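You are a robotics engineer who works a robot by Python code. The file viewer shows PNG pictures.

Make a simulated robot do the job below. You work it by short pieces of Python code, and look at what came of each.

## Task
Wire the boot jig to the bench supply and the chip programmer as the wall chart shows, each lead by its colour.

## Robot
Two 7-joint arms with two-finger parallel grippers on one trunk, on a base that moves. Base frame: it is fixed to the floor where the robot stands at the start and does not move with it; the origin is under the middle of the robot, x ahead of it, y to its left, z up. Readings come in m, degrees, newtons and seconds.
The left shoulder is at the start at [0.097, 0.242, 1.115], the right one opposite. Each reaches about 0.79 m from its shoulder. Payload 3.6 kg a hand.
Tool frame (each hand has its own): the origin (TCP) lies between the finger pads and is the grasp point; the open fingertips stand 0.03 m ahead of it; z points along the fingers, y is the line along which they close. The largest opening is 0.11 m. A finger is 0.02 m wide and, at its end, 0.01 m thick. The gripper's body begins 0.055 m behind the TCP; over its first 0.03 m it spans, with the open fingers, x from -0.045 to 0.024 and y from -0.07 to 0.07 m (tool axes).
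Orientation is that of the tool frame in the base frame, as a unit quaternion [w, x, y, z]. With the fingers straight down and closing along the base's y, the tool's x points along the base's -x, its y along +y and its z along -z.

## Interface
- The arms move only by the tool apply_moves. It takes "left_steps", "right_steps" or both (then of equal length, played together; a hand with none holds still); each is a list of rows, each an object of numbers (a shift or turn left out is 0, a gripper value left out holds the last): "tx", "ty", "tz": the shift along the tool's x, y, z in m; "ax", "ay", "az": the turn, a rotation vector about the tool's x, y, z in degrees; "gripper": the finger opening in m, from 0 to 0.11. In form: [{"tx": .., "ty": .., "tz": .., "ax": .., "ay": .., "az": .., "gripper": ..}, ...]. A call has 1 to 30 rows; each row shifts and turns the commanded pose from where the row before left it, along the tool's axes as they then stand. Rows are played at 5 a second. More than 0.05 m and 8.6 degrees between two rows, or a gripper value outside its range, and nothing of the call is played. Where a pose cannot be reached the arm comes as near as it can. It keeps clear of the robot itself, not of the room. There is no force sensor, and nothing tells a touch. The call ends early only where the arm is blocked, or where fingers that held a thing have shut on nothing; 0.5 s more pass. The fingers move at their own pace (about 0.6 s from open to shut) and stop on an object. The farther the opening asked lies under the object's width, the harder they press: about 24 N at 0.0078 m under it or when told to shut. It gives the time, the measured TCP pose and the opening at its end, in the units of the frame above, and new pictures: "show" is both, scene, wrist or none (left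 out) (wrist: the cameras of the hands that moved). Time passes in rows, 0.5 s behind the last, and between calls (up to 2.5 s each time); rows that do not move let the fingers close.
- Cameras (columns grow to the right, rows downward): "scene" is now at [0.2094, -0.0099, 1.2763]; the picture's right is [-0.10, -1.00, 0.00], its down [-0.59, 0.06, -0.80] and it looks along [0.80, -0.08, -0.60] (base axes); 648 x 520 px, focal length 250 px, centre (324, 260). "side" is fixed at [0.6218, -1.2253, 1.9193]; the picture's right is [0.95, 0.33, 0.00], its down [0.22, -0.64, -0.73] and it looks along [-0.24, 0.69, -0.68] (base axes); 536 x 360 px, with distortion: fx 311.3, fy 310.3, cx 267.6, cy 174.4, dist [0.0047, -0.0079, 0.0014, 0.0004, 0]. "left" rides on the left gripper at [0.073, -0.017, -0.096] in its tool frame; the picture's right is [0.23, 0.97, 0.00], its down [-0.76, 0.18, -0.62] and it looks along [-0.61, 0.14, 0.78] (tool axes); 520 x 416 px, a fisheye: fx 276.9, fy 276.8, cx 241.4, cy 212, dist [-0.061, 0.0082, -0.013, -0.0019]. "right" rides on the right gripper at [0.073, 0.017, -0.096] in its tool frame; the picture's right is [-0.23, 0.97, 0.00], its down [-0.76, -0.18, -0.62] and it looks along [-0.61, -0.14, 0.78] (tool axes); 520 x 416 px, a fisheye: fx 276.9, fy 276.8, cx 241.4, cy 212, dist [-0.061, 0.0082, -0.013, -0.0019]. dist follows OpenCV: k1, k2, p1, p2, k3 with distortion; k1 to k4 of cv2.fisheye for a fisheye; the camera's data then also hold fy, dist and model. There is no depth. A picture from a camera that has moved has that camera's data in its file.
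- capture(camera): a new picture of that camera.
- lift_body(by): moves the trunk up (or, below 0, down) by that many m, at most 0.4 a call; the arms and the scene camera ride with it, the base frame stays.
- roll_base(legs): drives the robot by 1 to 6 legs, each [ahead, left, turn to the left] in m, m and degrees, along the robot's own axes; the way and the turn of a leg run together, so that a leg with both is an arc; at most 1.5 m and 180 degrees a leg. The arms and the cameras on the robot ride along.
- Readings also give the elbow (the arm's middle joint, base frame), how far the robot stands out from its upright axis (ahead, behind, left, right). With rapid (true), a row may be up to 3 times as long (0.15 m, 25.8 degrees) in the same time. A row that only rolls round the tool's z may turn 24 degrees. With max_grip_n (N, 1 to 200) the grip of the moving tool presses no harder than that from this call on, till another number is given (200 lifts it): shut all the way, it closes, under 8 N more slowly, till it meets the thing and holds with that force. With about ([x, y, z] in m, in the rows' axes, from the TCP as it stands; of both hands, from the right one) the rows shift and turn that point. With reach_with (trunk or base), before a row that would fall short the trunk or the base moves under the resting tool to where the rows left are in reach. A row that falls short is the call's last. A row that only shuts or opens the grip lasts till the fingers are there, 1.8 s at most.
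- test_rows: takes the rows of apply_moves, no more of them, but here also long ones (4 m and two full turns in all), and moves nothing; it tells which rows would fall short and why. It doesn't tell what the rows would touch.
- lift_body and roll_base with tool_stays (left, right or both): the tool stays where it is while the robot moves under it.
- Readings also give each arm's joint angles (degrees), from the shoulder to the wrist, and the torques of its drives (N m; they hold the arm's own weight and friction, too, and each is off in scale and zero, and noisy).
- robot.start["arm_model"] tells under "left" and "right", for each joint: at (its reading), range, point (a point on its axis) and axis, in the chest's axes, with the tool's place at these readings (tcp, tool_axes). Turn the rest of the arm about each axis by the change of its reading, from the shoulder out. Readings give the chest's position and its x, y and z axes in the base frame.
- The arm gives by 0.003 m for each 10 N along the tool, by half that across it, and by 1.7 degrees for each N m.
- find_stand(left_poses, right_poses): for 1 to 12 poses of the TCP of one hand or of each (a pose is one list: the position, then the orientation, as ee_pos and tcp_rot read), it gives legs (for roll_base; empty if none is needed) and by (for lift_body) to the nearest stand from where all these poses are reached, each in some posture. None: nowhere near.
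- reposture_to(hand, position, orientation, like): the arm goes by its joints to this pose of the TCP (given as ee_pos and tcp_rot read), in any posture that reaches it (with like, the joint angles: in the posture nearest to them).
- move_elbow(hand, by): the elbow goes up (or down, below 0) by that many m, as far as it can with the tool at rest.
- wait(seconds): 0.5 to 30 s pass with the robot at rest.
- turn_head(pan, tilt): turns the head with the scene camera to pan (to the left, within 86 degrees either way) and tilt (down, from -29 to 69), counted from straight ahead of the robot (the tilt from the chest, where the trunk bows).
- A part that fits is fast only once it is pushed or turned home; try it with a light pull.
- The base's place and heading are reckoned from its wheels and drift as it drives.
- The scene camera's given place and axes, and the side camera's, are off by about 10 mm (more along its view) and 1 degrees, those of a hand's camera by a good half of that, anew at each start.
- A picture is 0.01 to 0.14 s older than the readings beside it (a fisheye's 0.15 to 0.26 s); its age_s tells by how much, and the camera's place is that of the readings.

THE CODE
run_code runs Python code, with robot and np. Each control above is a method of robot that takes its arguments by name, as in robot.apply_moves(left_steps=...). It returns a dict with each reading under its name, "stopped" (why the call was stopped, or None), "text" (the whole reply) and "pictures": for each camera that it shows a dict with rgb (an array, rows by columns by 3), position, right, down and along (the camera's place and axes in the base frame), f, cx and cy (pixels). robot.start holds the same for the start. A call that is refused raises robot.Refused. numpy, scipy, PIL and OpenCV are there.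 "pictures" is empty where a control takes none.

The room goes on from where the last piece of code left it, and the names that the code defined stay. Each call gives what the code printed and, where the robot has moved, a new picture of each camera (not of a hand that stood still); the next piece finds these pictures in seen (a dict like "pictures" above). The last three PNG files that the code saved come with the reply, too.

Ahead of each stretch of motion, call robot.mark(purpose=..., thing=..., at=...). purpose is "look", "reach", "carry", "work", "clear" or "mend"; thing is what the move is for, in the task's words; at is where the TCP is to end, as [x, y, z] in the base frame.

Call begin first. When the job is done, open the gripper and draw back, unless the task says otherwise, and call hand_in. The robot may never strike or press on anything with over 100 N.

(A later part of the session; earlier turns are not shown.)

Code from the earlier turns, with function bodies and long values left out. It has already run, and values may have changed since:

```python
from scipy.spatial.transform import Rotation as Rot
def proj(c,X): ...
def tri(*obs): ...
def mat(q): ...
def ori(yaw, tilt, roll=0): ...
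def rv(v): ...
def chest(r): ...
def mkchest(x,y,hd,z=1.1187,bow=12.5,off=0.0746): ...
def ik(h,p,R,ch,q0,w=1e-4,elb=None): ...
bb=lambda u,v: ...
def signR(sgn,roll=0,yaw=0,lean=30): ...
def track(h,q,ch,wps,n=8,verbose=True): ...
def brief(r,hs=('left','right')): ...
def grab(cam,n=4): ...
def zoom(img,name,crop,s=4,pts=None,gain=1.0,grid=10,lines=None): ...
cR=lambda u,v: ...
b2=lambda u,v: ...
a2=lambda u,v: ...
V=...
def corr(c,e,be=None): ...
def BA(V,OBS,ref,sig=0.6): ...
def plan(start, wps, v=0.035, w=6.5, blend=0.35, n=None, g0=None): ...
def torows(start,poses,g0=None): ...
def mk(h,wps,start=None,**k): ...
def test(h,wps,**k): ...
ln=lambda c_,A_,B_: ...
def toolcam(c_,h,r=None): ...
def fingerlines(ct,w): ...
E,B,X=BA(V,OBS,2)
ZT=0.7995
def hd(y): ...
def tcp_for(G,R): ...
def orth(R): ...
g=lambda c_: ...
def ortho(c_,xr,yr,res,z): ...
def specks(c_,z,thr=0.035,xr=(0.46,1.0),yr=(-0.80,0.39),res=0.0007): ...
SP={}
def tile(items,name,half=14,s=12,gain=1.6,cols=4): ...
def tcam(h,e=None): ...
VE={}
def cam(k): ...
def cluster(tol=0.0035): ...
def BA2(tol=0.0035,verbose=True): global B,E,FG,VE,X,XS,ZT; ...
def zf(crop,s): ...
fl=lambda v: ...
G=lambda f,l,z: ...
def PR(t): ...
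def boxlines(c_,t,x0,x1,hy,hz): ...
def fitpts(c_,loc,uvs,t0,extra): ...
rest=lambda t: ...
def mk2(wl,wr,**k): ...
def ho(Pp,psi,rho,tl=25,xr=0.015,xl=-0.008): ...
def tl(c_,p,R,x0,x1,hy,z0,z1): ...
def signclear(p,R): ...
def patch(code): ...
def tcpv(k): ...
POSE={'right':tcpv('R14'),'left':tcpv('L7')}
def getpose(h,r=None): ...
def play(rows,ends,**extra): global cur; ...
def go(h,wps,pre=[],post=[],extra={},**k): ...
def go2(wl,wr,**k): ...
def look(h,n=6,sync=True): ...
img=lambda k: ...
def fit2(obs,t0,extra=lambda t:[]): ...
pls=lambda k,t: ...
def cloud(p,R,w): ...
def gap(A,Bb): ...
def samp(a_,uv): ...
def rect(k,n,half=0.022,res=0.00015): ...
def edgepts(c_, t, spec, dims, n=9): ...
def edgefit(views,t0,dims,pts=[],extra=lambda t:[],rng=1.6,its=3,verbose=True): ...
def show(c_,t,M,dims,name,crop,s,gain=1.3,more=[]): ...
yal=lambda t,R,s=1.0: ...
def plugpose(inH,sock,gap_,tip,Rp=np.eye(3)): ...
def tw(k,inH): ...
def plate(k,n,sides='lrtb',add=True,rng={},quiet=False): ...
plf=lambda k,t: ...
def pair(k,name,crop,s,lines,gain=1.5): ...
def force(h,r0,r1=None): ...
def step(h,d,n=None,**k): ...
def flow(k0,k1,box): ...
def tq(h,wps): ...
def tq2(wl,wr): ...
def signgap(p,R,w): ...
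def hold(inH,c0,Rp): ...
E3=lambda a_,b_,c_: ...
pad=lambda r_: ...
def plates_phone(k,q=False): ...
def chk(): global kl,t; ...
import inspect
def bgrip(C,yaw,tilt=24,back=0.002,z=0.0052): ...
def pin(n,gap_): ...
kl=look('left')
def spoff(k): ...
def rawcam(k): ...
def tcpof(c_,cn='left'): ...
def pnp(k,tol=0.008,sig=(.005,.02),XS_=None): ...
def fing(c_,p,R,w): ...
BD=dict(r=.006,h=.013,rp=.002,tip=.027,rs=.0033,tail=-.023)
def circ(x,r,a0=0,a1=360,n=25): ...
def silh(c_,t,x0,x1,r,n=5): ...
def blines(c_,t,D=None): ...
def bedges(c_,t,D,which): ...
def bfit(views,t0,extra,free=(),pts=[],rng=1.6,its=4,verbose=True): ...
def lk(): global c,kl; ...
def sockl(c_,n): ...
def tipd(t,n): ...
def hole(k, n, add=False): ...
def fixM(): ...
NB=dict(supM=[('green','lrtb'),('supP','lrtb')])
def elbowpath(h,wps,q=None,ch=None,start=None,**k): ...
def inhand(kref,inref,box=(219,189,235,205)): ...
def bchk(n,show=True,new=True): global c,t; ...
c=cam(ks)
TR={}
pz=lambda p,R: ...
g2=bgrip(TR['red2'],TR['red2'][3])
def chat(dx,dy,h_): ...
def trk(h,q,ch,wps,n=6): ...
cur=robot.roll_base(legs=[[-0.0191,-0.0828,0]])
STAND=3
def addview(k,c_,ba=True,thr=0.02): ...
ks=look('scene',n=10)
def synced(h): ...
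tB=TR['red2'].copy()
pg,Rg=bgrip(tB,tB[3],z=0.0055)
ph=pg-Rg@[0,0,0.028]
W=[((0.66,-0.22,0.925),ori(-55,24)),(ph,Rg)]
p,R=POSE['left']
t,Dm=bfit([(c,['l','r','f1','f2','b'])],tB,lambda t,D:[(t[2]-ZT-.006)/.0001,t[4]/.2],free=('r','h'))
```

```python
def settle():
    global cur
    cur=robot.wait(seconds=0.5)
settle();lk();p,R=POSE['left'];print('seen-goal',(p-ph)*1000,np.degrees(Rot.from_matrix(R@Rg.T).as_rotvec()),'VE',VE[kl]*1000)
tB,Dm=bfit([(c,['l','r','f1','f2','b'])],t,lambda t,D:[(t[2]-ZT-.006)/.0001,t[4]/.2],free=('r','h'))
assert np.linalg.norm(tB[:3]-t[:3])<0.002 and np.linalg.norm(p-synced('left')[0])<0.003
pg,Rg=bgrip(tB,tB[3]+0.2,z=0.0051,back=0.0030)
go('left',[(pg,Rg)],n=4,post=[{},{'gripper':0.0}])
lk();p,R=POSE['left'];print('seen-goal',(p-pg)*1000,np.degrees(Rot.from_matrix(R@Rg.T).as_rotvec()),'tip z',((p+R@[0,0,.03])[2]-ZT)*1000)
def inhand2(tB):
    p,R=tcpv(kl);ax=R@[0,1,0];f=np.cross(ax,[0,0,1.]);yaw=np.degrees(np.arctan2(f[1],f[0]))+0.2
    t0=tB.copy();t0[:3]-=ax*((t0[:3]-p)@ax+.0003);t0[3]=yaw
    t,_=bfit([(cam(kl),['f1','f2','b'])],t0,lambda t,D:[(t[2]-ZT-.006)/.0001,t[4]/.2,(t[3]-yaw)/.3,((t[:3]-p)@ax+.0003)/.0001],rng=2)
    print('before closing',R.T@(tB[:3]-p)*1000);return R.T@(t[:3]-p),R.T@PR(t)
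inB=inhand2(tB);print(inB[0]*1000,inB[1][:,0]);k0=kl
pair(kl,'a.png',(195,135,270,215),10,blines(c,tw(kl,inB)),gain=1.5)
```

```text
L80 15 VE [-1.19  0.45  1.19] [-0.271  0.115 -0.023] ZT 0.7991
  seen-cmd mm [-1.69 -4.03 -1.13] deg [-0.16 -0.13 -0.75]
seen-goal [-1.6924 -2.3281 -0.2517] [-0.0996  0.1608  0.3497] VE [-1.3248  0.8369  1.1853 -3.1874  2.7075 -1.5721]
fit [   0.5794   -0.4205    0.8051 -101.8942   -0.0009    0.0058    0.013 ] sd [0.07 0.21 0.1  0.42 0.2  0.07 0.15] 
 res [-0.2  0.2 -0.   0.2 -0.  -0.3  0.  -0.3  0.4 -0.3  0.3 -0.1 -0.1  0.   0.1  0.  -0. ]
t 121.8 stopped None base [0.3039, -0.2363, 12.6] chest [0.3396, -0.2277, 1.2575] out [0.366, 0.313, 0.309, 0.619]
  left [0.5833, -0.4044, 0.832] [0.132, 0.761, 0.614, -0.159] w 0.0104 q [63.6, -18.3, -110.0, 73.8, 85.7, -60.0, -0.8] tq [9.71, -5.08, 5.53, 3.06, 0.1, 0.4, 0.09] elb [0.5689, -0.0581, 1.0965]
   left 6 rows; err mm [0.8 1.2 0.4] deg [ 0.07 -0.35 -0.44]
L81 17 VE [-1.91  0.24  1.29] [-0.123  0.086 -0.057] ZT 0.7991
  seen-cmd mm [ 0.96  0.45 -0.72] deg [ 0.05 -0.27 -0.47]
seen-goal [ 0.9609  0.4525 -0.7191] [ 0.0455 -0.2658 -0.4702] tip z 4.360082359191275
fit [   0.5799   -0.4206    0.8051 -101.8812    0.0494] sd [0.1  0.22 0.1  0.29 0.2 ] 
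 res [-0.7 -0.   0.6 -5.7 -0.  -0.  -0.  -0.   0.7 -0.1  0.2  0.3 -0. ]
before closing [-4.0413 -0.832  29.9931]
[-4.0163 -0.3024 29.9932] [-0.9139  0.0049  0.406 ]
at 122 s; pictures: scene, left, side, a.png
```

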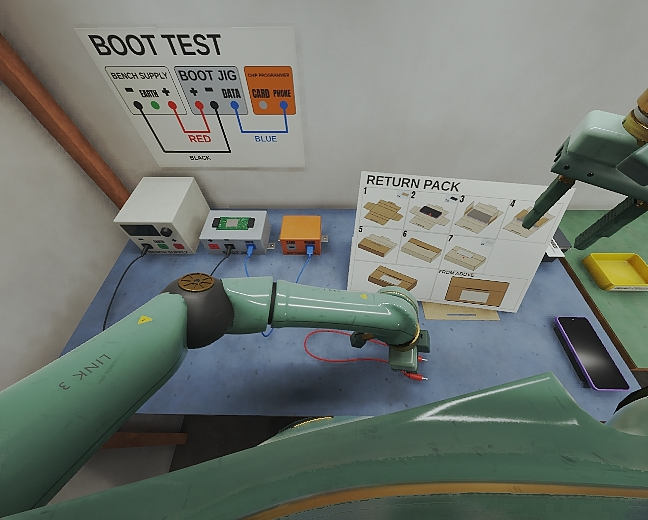

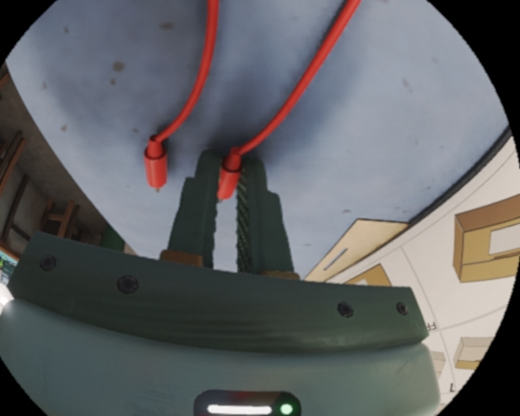

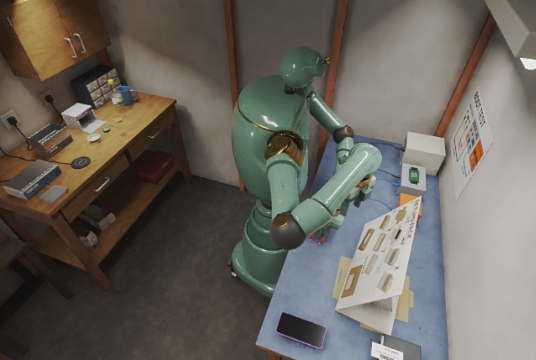

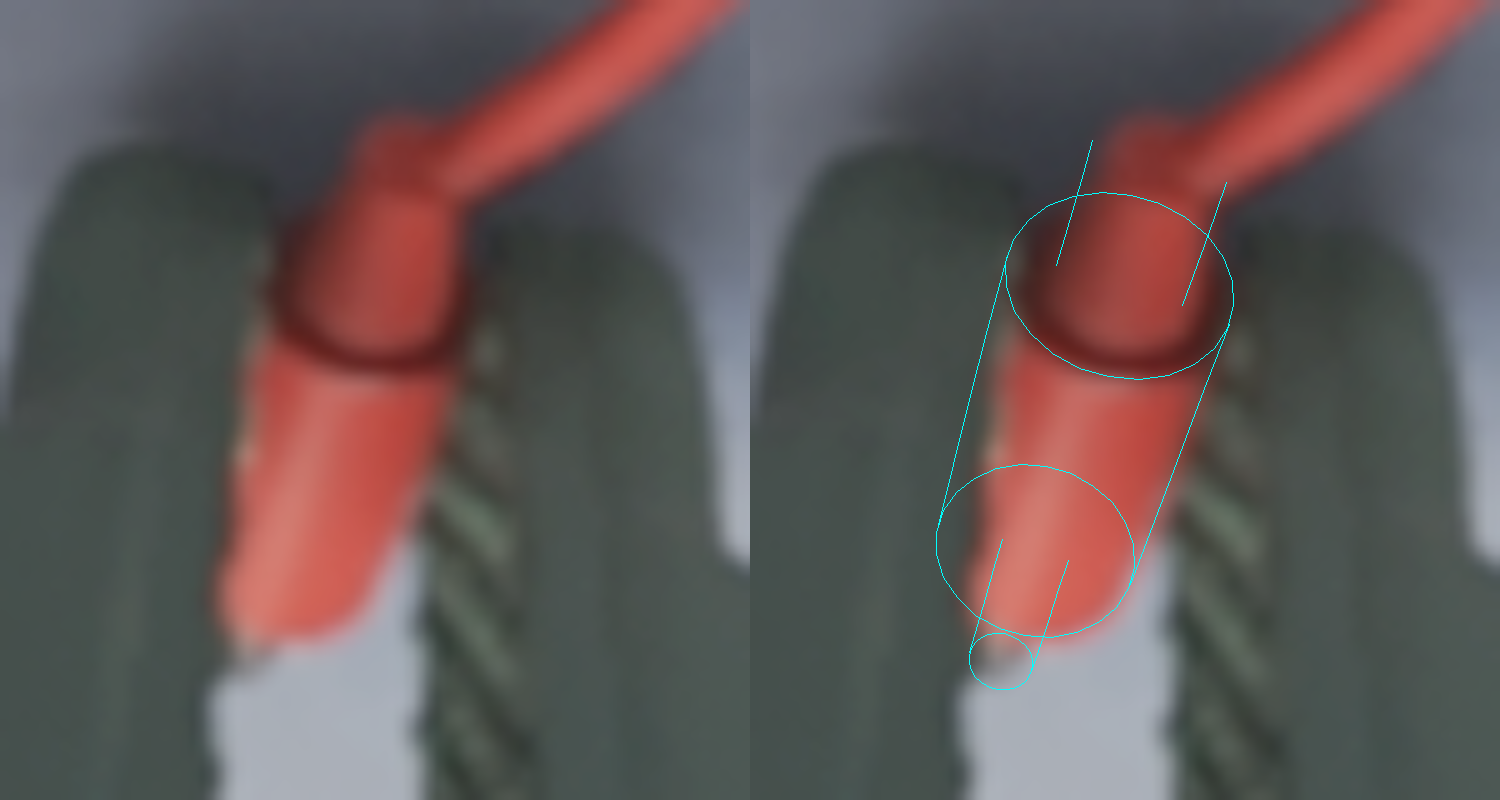

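```python
print('blue apex',tri((cam('S76'),(302,336)),(cam('S77'),(266,336)),(cam('L70'),(364,237))))
pp,Rp=plugpose(inB,X['supP']+[0,-0.002,0],0.008,BD['tip']+.001);p,R=POSE['left']
W=[(p+[0.015,0.02,0.075],ori(-100,24)),((0.675,-0.19,1.0),ori(-62,24)),((0.72,0.04,1.015),ori(-25,24)),((0.775,0.18,0.905),ori(-3,24)),(pp,Rp)]
rows=mk('left',W,v=0.031,w=7,blend=0.5);txt=robot.test_rows(left_steps=rows)['text'];print(len(rows),txt)
print(min(signgap(a,b,0.011) for a,b,_ in plan(POSE['left'],W,v=0.031,w=7,blend=0.5)))
assert 'every row' in txt
robot.mark(purpose='carry',thing='red lead, first plug to supply plus',at=list(pp))
go('left',W,v=0.031,w=7,blend=0.5);settle()
NB['supP']=[('jigP','lrtb',{})]
bchk('supP');rfree=cur;k0=kl
```

```text
blue apex (array([ 0.6208, -0.0833,  0.8238]), [0.0026, 0.0002, 0.0023])
28 every row is in reach
0.108
t 127.9 stopped None base [0.3039, -0.2363, 12.6] chest [0.3395, -0.2274, 1.2579] out [0.619, 0.313, 0.502, 0.619]
  left [0.8189, 0.1964, 0.8658] [0.208, 0.003, 0.978, 0.005] w 0.0104 q [77.0, 42.9, -101.7, 71.7, 84.4, -47.7, 38.6] tq [15.47, 2.93, 5.35, 0.42, -0.19, 0.32, 0.14] elb [0.4919, 0.2499, 1.173]
   left 28 rows; err mm [-0.5  2.7  1. ] deg [ 0.38 -0.06  0.07]
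L82 9 VE [ 0.07 -0.34  1.04] [-0.032 -0.006 -0.046] ZT 0.7991
  seen-cmd mm [ 0.49  3.59 -0.04] deg [ 0.28 -0.04  0.08]
L82 jigP {'l': -0.09, 'r': -0.05, 't': -0.05, 'b': -0.04} [ 0.   -0.02 -0.01]
[ 0.8357  0.1973  0.839   0.0729 -0.0549  0.2489] front,tip [-22.     1.87  -0.02] [-8.5   1.89 -0.01] slip None VE [ 0.2 -0.3  1. ]
at 128 s; pictures: scene, left, side, a.png, b.png
```

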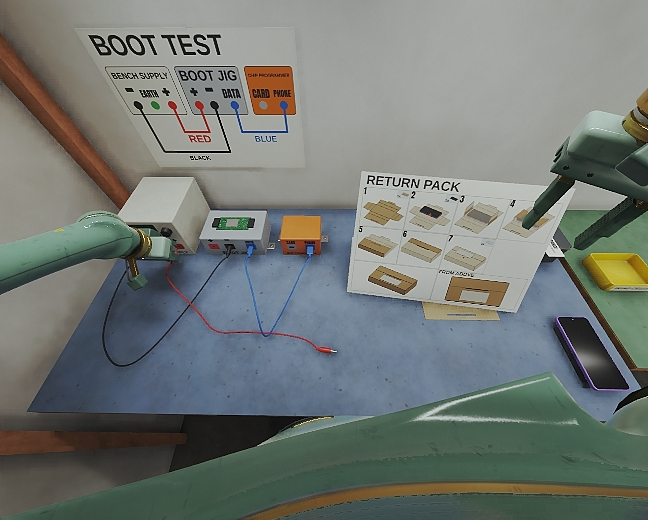

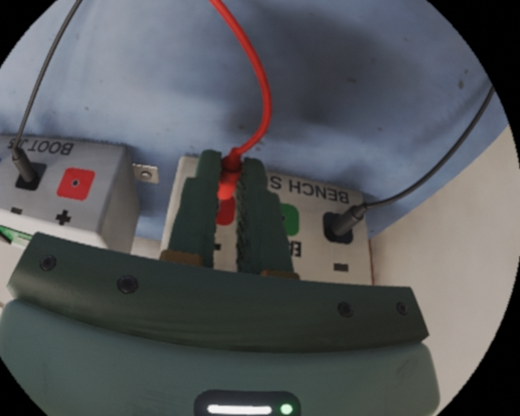

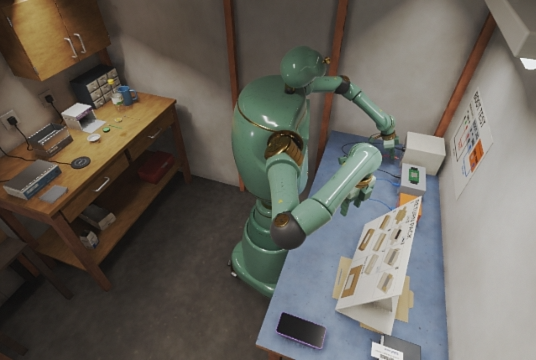

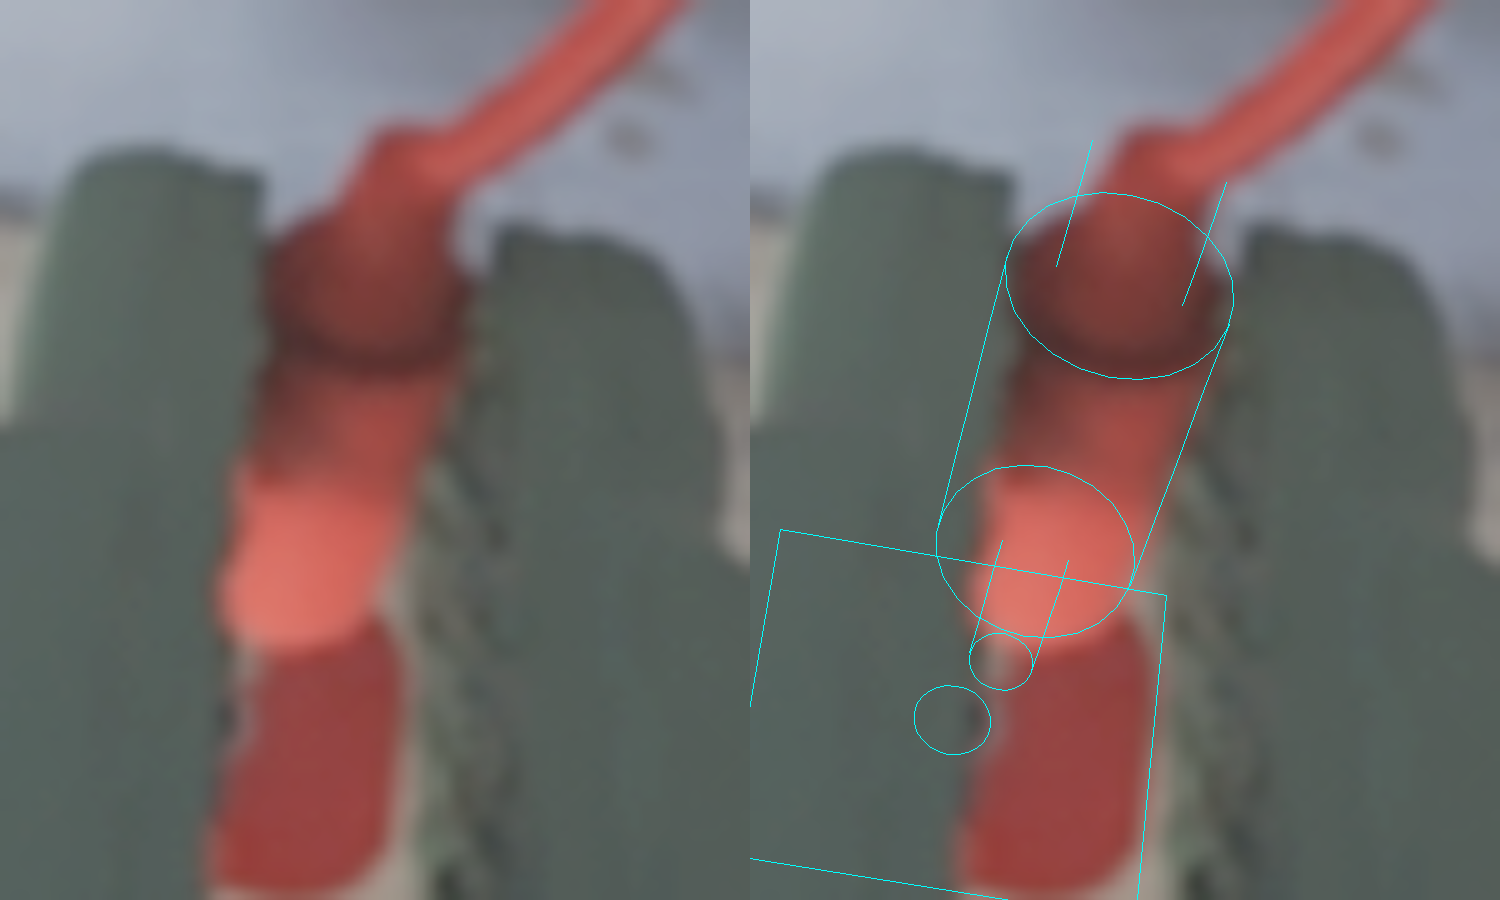

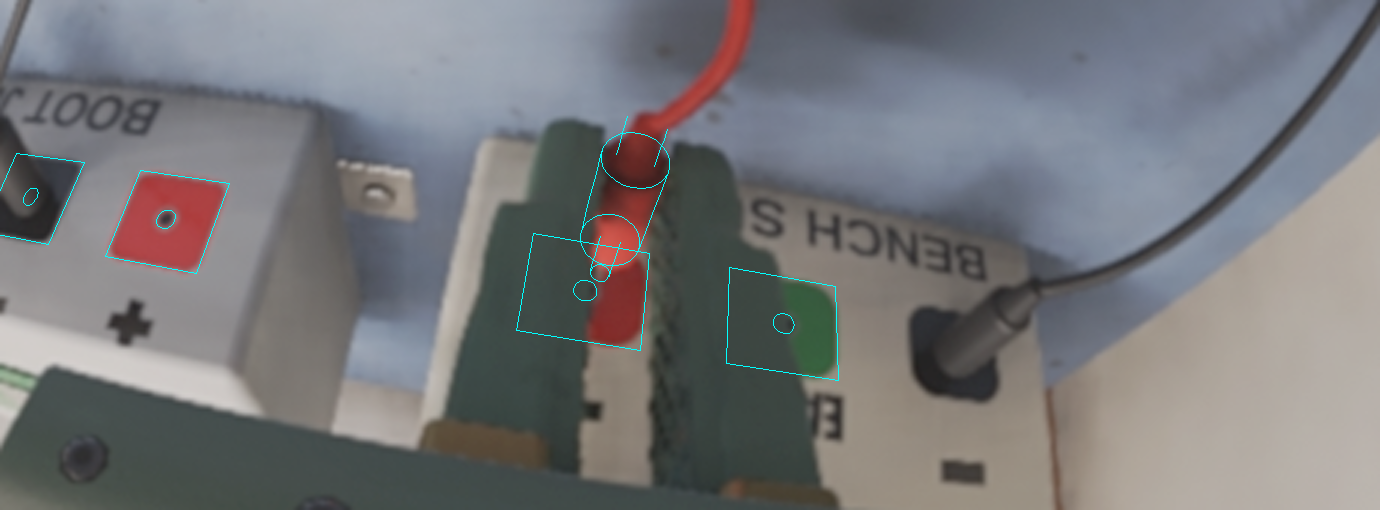

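```python
def knobl(c_,yc=.195,zc=.905,r=.013,x0=.858):
    return [proj(c_,circ(0,r)+[x_,yc,zc]) for x_ in(x0,.871)]
pair('L78','a.png',(410,220,480,290),8,knobl(cam('L78')),gain=1.3)
pair('S69','b.png',(180,218,220,250),16,knobl(cam('S69')),gain=1.3)
pf,Rf=plugpose(inB,X['supP'],-0.002,BD['h']);Cq=np.vstack(cloud(pf,Rf,.011))
e=np.stack([np.maximum(.858-Cq[:,0],0),np.maximum(np.hypot(Cq[:,1]-.195,Cq[:,2]-.905)-.013,0)],1);print('knob gap',np.linalg.norm(e,axis=1).min(),'face gap',.871-Cq[(Cq[:,2]<.94)&(Cq[:,2]>.87),0].max())
```

```text
knob gap 0.01333247422735162 face gap 0.009416765278073003
at 128 s; pictures: a.png, b.png
```

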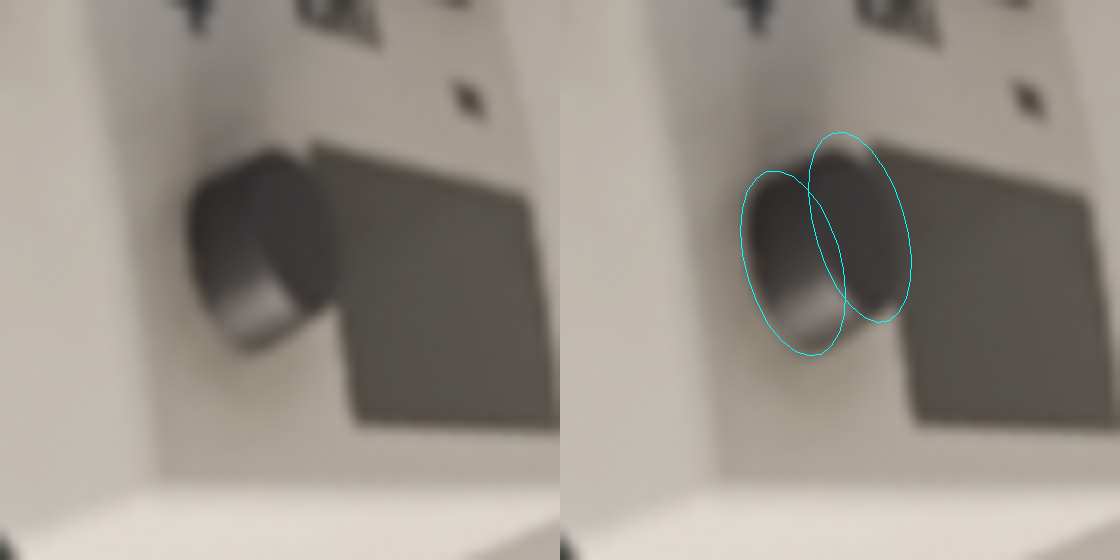

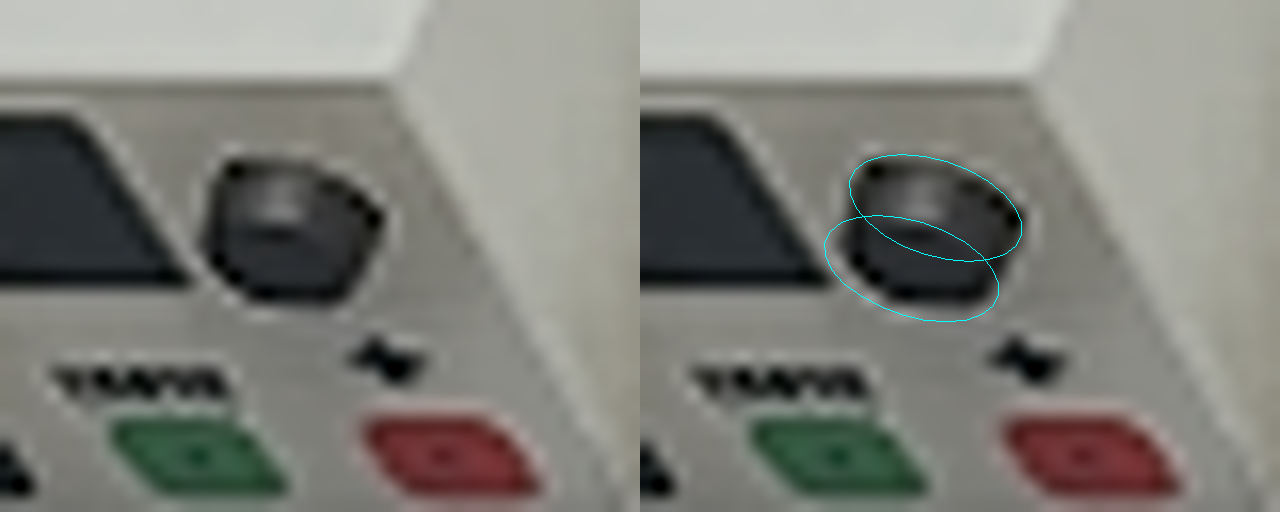

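```python
def insert(n,label,press=0.0075):
    p,R=POSE['left'];x0=cur['left_ee_pos'][0];off=np.array([0,.0002,.0002])
    pa,Ra=plugpose(inB,X[n]+off,0.003,BD['tip']);pb,_=plugpose(inB,X[n]+off,-0.007,BD['tip']);pe,_=plugpose(inB,X[n]+off,-0.001-press,BD['h'])
    robot.mark(purpose='work',thing=label,at=list(pe-[press,0,0]))
    go('left',[(pa,Ra),(pb,Ra)],v=0.003,n=6,blend=0.1)
    lag=(pb[0]-p[0])-(cur['left_ee_pos'][0]-x0);print('lag',lag,force('left',rfree))
    if lag<0.0045:
        go('left',[(pe,Ra)],n=6);print('lag',(pe[0]-p[0])-(cur['left_ee_pos'][0]-x0),force('left',rfree))
    return POSE['left']
CMD=insert('supP','red lead, press plug into supply plus')
bchk('supP')
```

```text
t 129.8 stopped None base [0.3038, -0.2363, 12.6] chest [0.338, -0.2282, 1.2581] out [0.633, 0.313, 0.488, 0.618]
  left [0.8343, 0.1946, 0.8657] [0.205, 0.002, 0.979, 0.0] w 0.0104 q [76.7, 39.9, -100.5, 66.6, 87.8, -48.3, 35.0] tq [16.11, 0.9, 6.16, 0.84, -0.2, 0.88, 0.09] elb [0.5035, 0.2395, 1.17]
   left 6 rows; err mm [-1.1 -1.3  0.7] deg [-0.2   0.3   0.06]
lag 2.684135822184075e-05 [ 4.3 -1.  -2. ]
t 131.1 stopped None base [0.3037, -0.2364, 12.6] chest [0.3372, -0.2275, 1.2567] out [0.64, 0.313, 0.477, 0.618]
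  left [0.8405, 0.1956, 0.8659] [0.2, 0.003, 0.98, 0.001] w 0.0104 q [76.4, 37.6, -99.6, 62.4, 90.7, -49.5, 31.8] tq [21.49, -1.57, 9.28, -0.98, -0.81, 2.65, 0.1] elb [0.51, 0.2319, 1.1652]
   left 6 rows; err mm [-9.9 -0.3  0.9] deg [-0.07  0.88 -0.03]
lag 0.00882684135822187 [18.4  0.2 -3.3]
L83 8 VE [-0.03  0.15  0.49] [-0.05   0.002  0.019] ZT 0.7991
  seen-cmd mm [-8.16 -0.15 -0.28] deg [-0.08  0.83 -0.03]
L83 jigP {'l': -0.11, 'r': -0.03, 't': -0.02, 'b': -0.01} [ 0.   -0.04 -0.01]
[ 0.8578  0.1956  0.8386 -0.0027  0.8972 -0.1325] front,tip [ 0.07  0.17 -0.62] [13.57  0.17 -0.84] slip None VE [0.1 0.3 0.7]
at 131 s; pictures: scene, left, side, a.png, b.png
```

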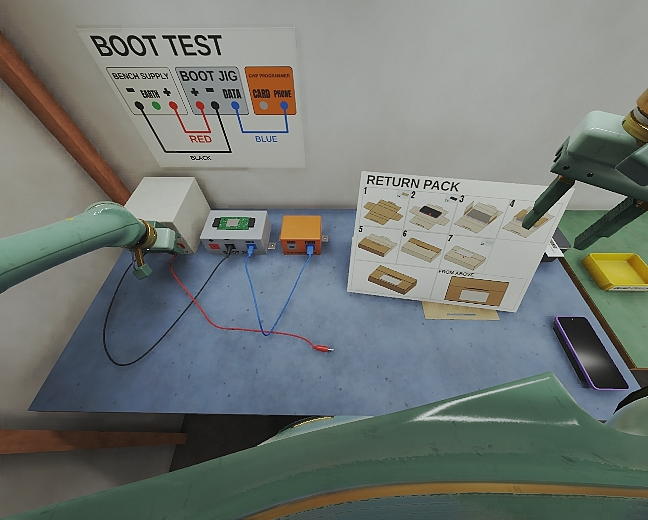

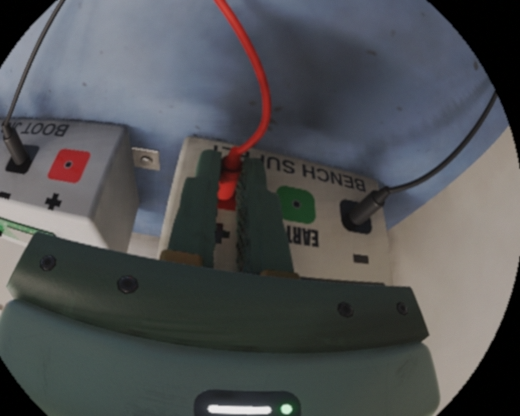

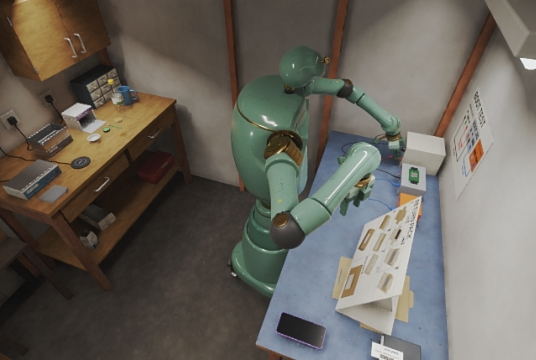

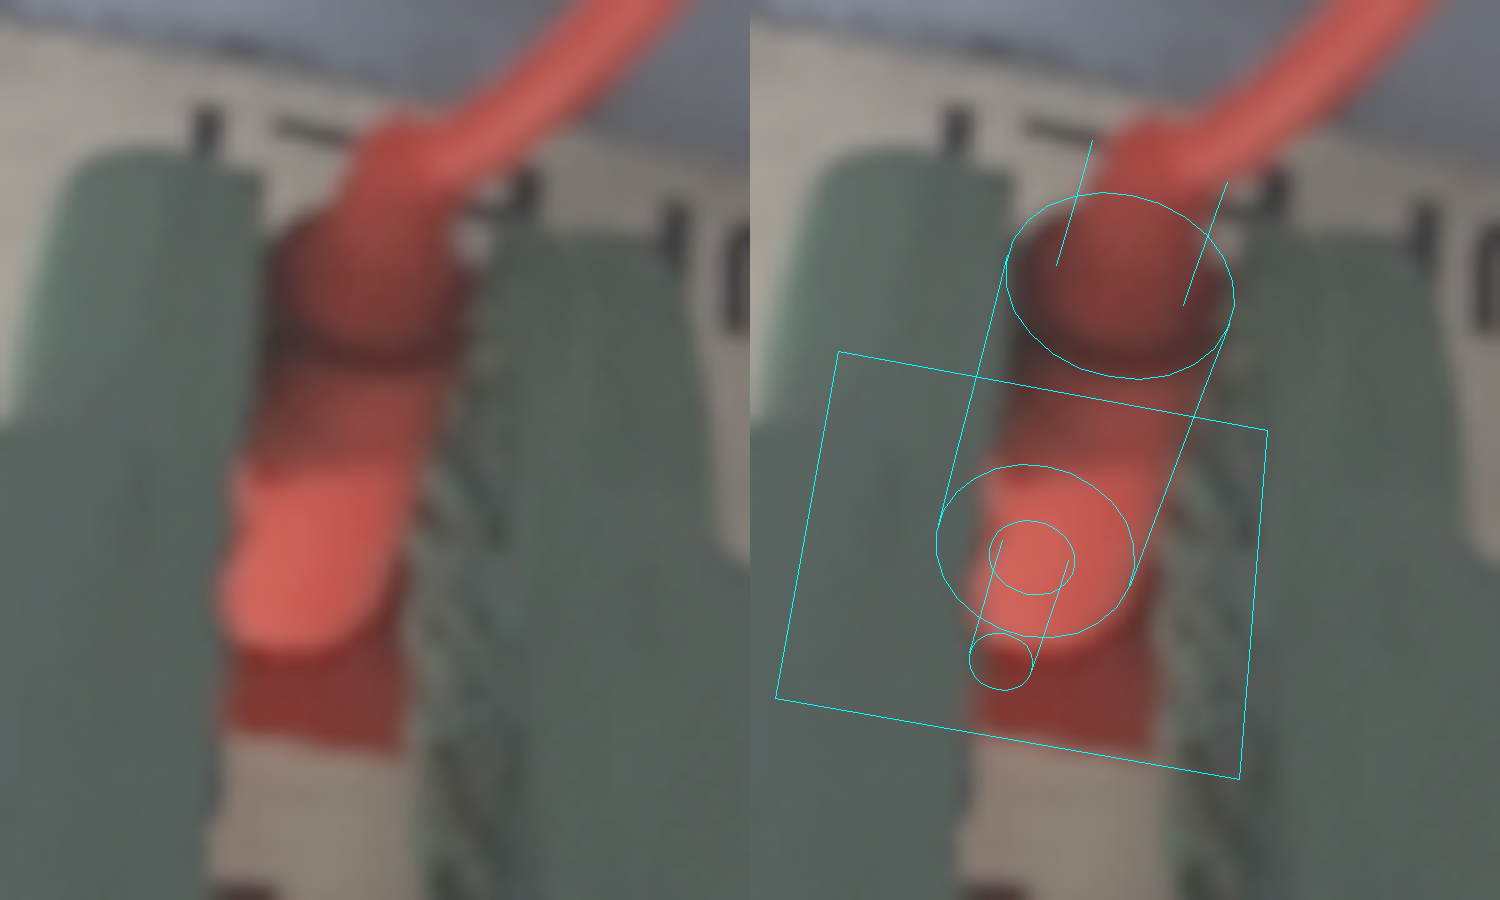

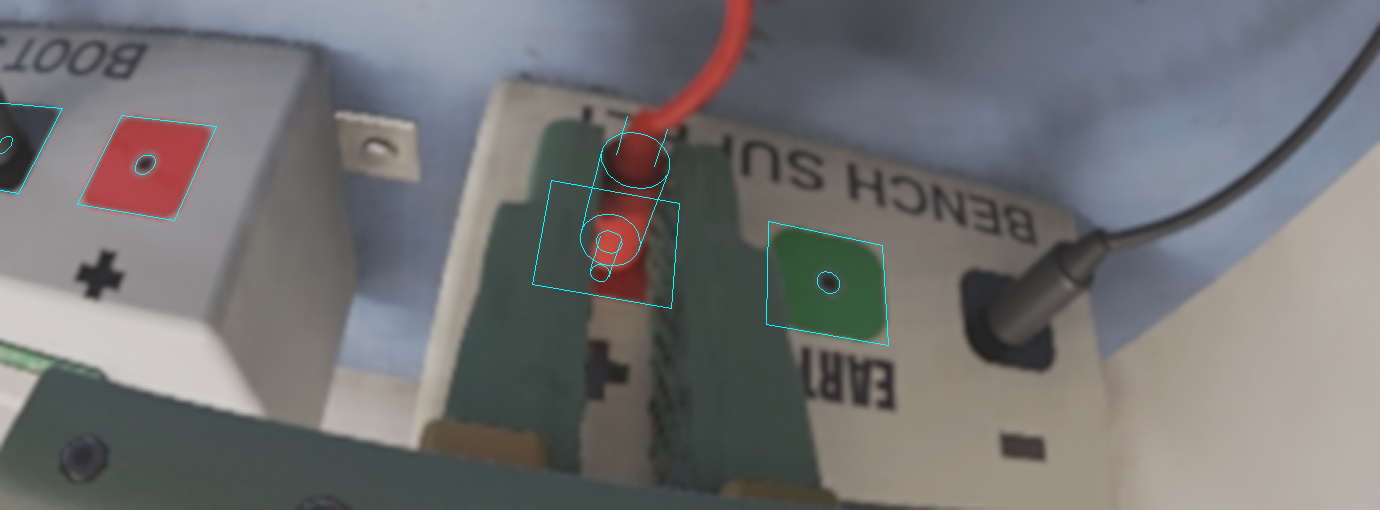

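```python
NB['supP']=[('jigP','lrtb',{}),('green','ltb',{})];k0=kl
step('left',[0.0025,0,0],n=1);print(force('left',rfree));settle()
bchk('supP')
```

```text
t 131.6 stopped None base [0.3037, -0.2364, 12.6] chest [0.3352, -0.2281, 1.2579] out [0.64, 0.313, 0.474, 0.618]
  left [0.8409, 0.1956, 0.8661] [0.195, 0.003, 0.981, 0.0] w 0.0104 q [76.4, 37.0, -99.4, 61.3, 91.7, -50.2, 31.1] tq [24.17, -2.63, 10.62, -1.45, -1.13, 3.47, 0.13] elb [0.5111, 0.2267, 1.164]
   left 1 rows; err mm [-3.9 -0.4  1.5] deg [-0.04  0.57 -0.05]
[24.5  0.8 -3.4]
L84 9 VE [ 0.22  0.13 -0.17] [ 0.106 -0.158  0.073] ZT 0.7991
  seen-cmd mm [-1.81  0.06  0.28] deg [ 0.04  0.65 -0.13]
L84 jigP {'l': -0.03, 'r': -0.02, 't': -0.0, 'b': -0.03} [ 0.   -0.01  0.01]
L84 green {'l': -0.12, 't': -0.32, 'b': -0.22} [ 0.   -0.12 -0.05]
[ 0.8581  0.1959  0.8387 -0.1569  1.4102 -0.164 ] front,tip [ 0.36  0.45 -0.59] [13.85  0.41 -0.92] slip [-0.11 -0.08] VE [ 0.6 -0.1 -0.3]
at 132 s; pictures: scene, side, a.png, b.png
```

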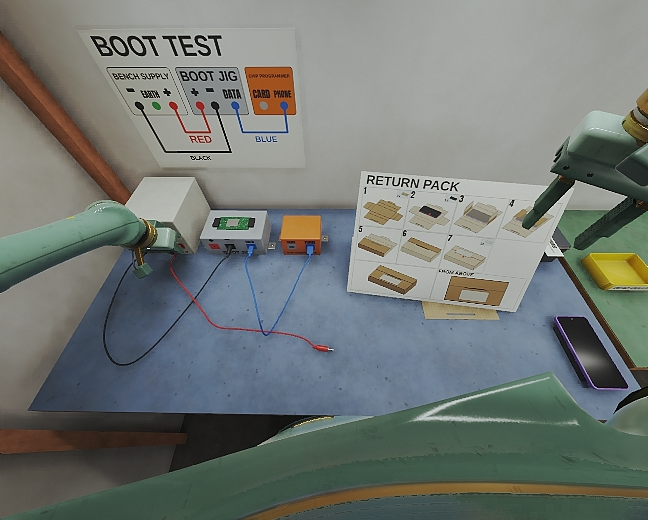

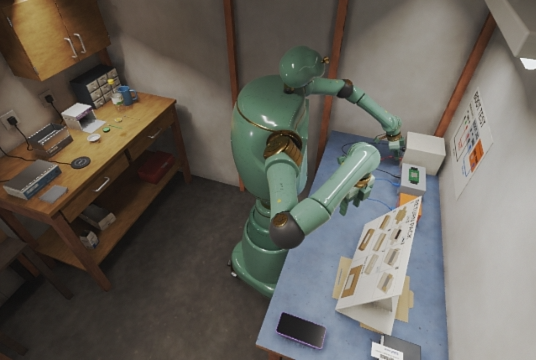

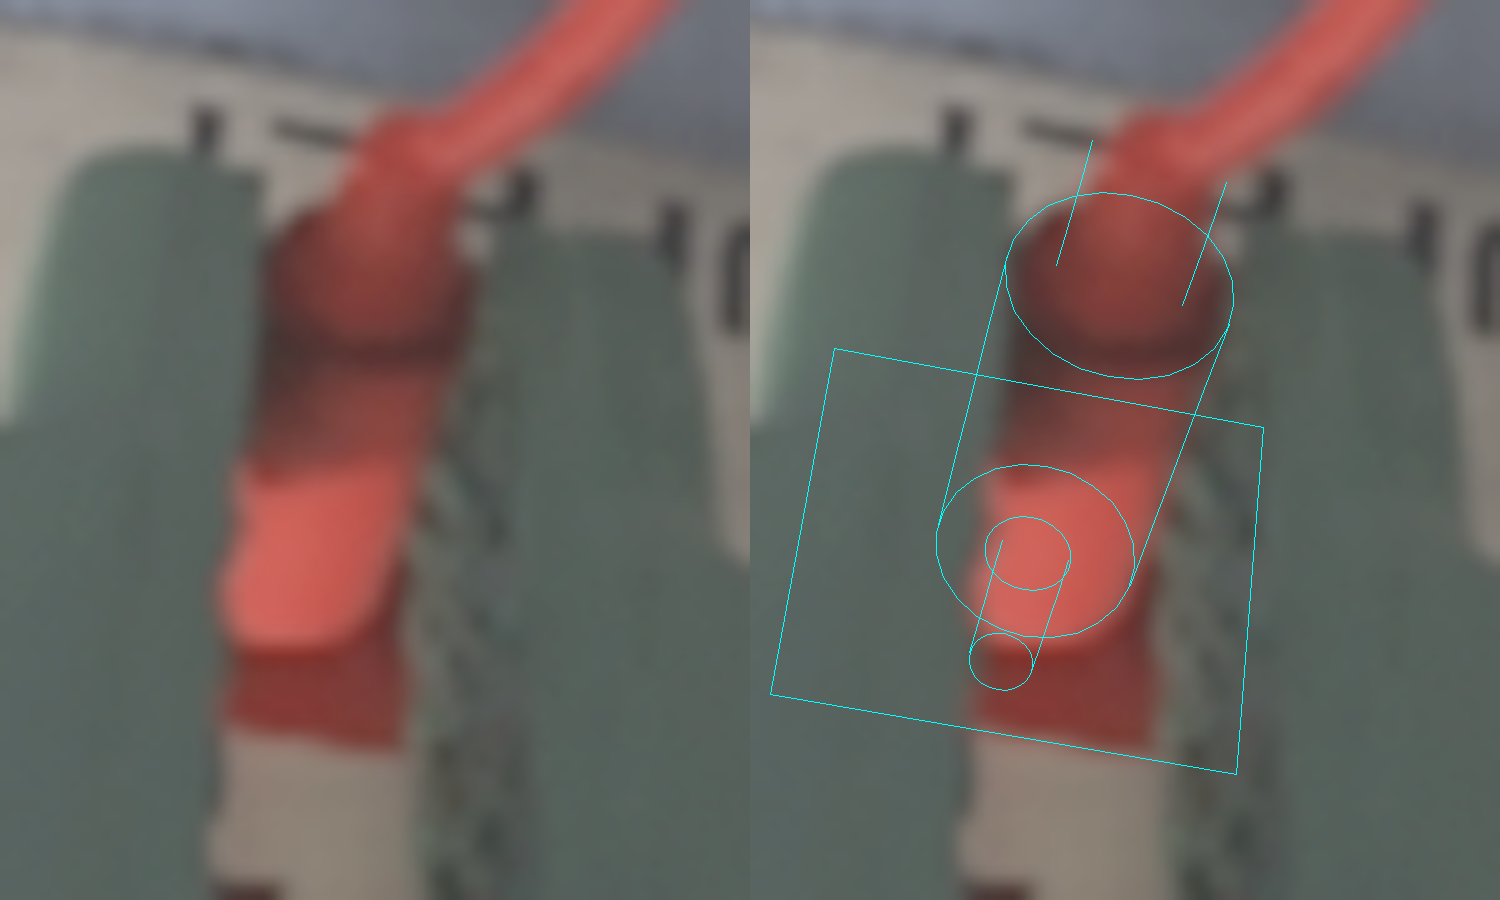

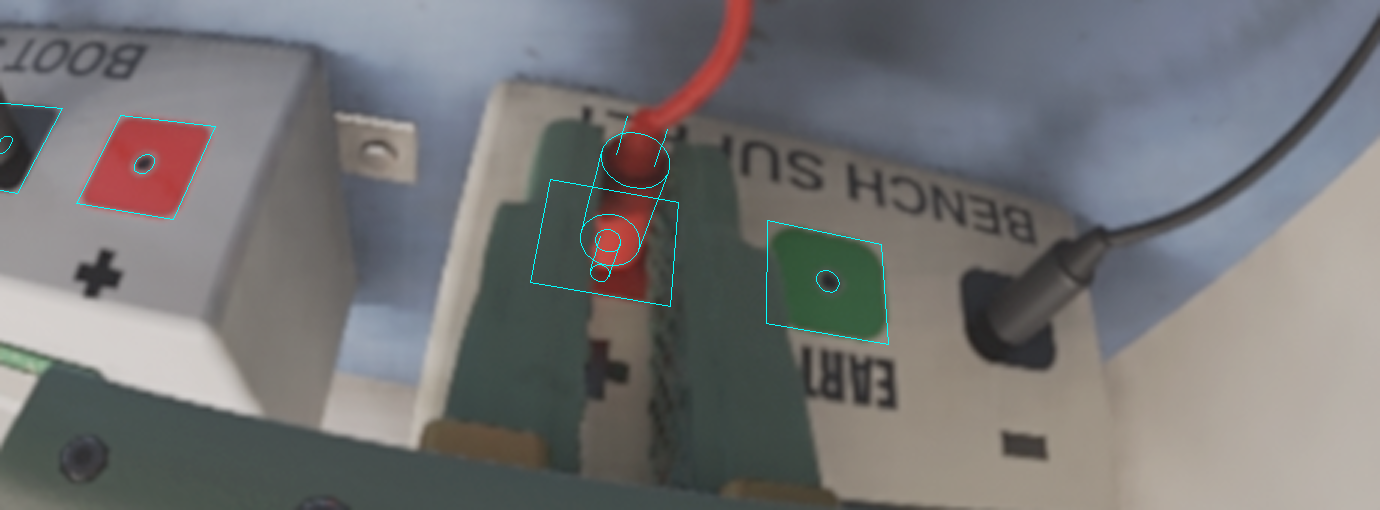

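```python
robot.mark(purpose='work',thing='red lead, light pull at supply plus',at=list(POSE['left'][0]))
step('left',[-0.0134,0,0],n=4);print('pull',cur['left_ee_pos'][0],force('left',rfree));settle();print('pull',cur['left_ee_pos'][0],force('left',rfree))
bchk('supP')
ks=look('scene',n=10);fz=zoom(img(ks),'b.png',(245,315,350,370),12,gain=1.2)
```

```text
t 133.1 stopped None base [0.3042, -0.2363, 12.5] chest [0.34, -0.227, 1.2583] out [0.639, 0.313, 0.483, 0.618]
  left [0.8415, 0.1961, 0.866] [0.208, 0.001, 0.978, 0.002] w 0.0104 q [76.4, 39.0, -99.7, 65.0, 87.9, -48.3, 34.3] tq [14.56, 0.94, 5.05, 1.72, 0.58, 0.34, -0.02] elb [0.5069, 0.2355, 1.1661]
   left 4 rows; err mm [12.1 -0.2  1.1] deg [ 0.16 -1.47  0.37]
pull 0.8415 [-2.9 -3.6  0.2]
pull 0.8414 [-5.2 -2.1  0.4]
L85 5 VE [-0.42  0.7  -0.17] [-0.032 -0.129  0.027] ZT 0.7991
  seen-cmd mm [12.74 -0.12 -0.41] deg [-0.1  -1.66  0.27]
L85 jigP {'l': -0.01, 'r': -0.06, 't': 0.01, 'b': -0.03} [0.   0.02 0.02]
L85 green {'l': -0.06, 't': -0.24, 'b': -0.29} [ 0.   -0.06  0.02]
[ 0.858   0.1958  0.8388  0.0896 -0.3537 -0.2157] front,tip [ 0.34  0.38 -0.07] [13.84  0.4   0.01] slip [ 1.02 -0.95] VE [-0.4  0.4 -0.3]
S86 149 VE [-0.09 -0.05  0.05] [ 0.009 -0.018  0.009] ZT 0.7991
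at 134 s; pictures: scene, right, side, a.png, b.png
```

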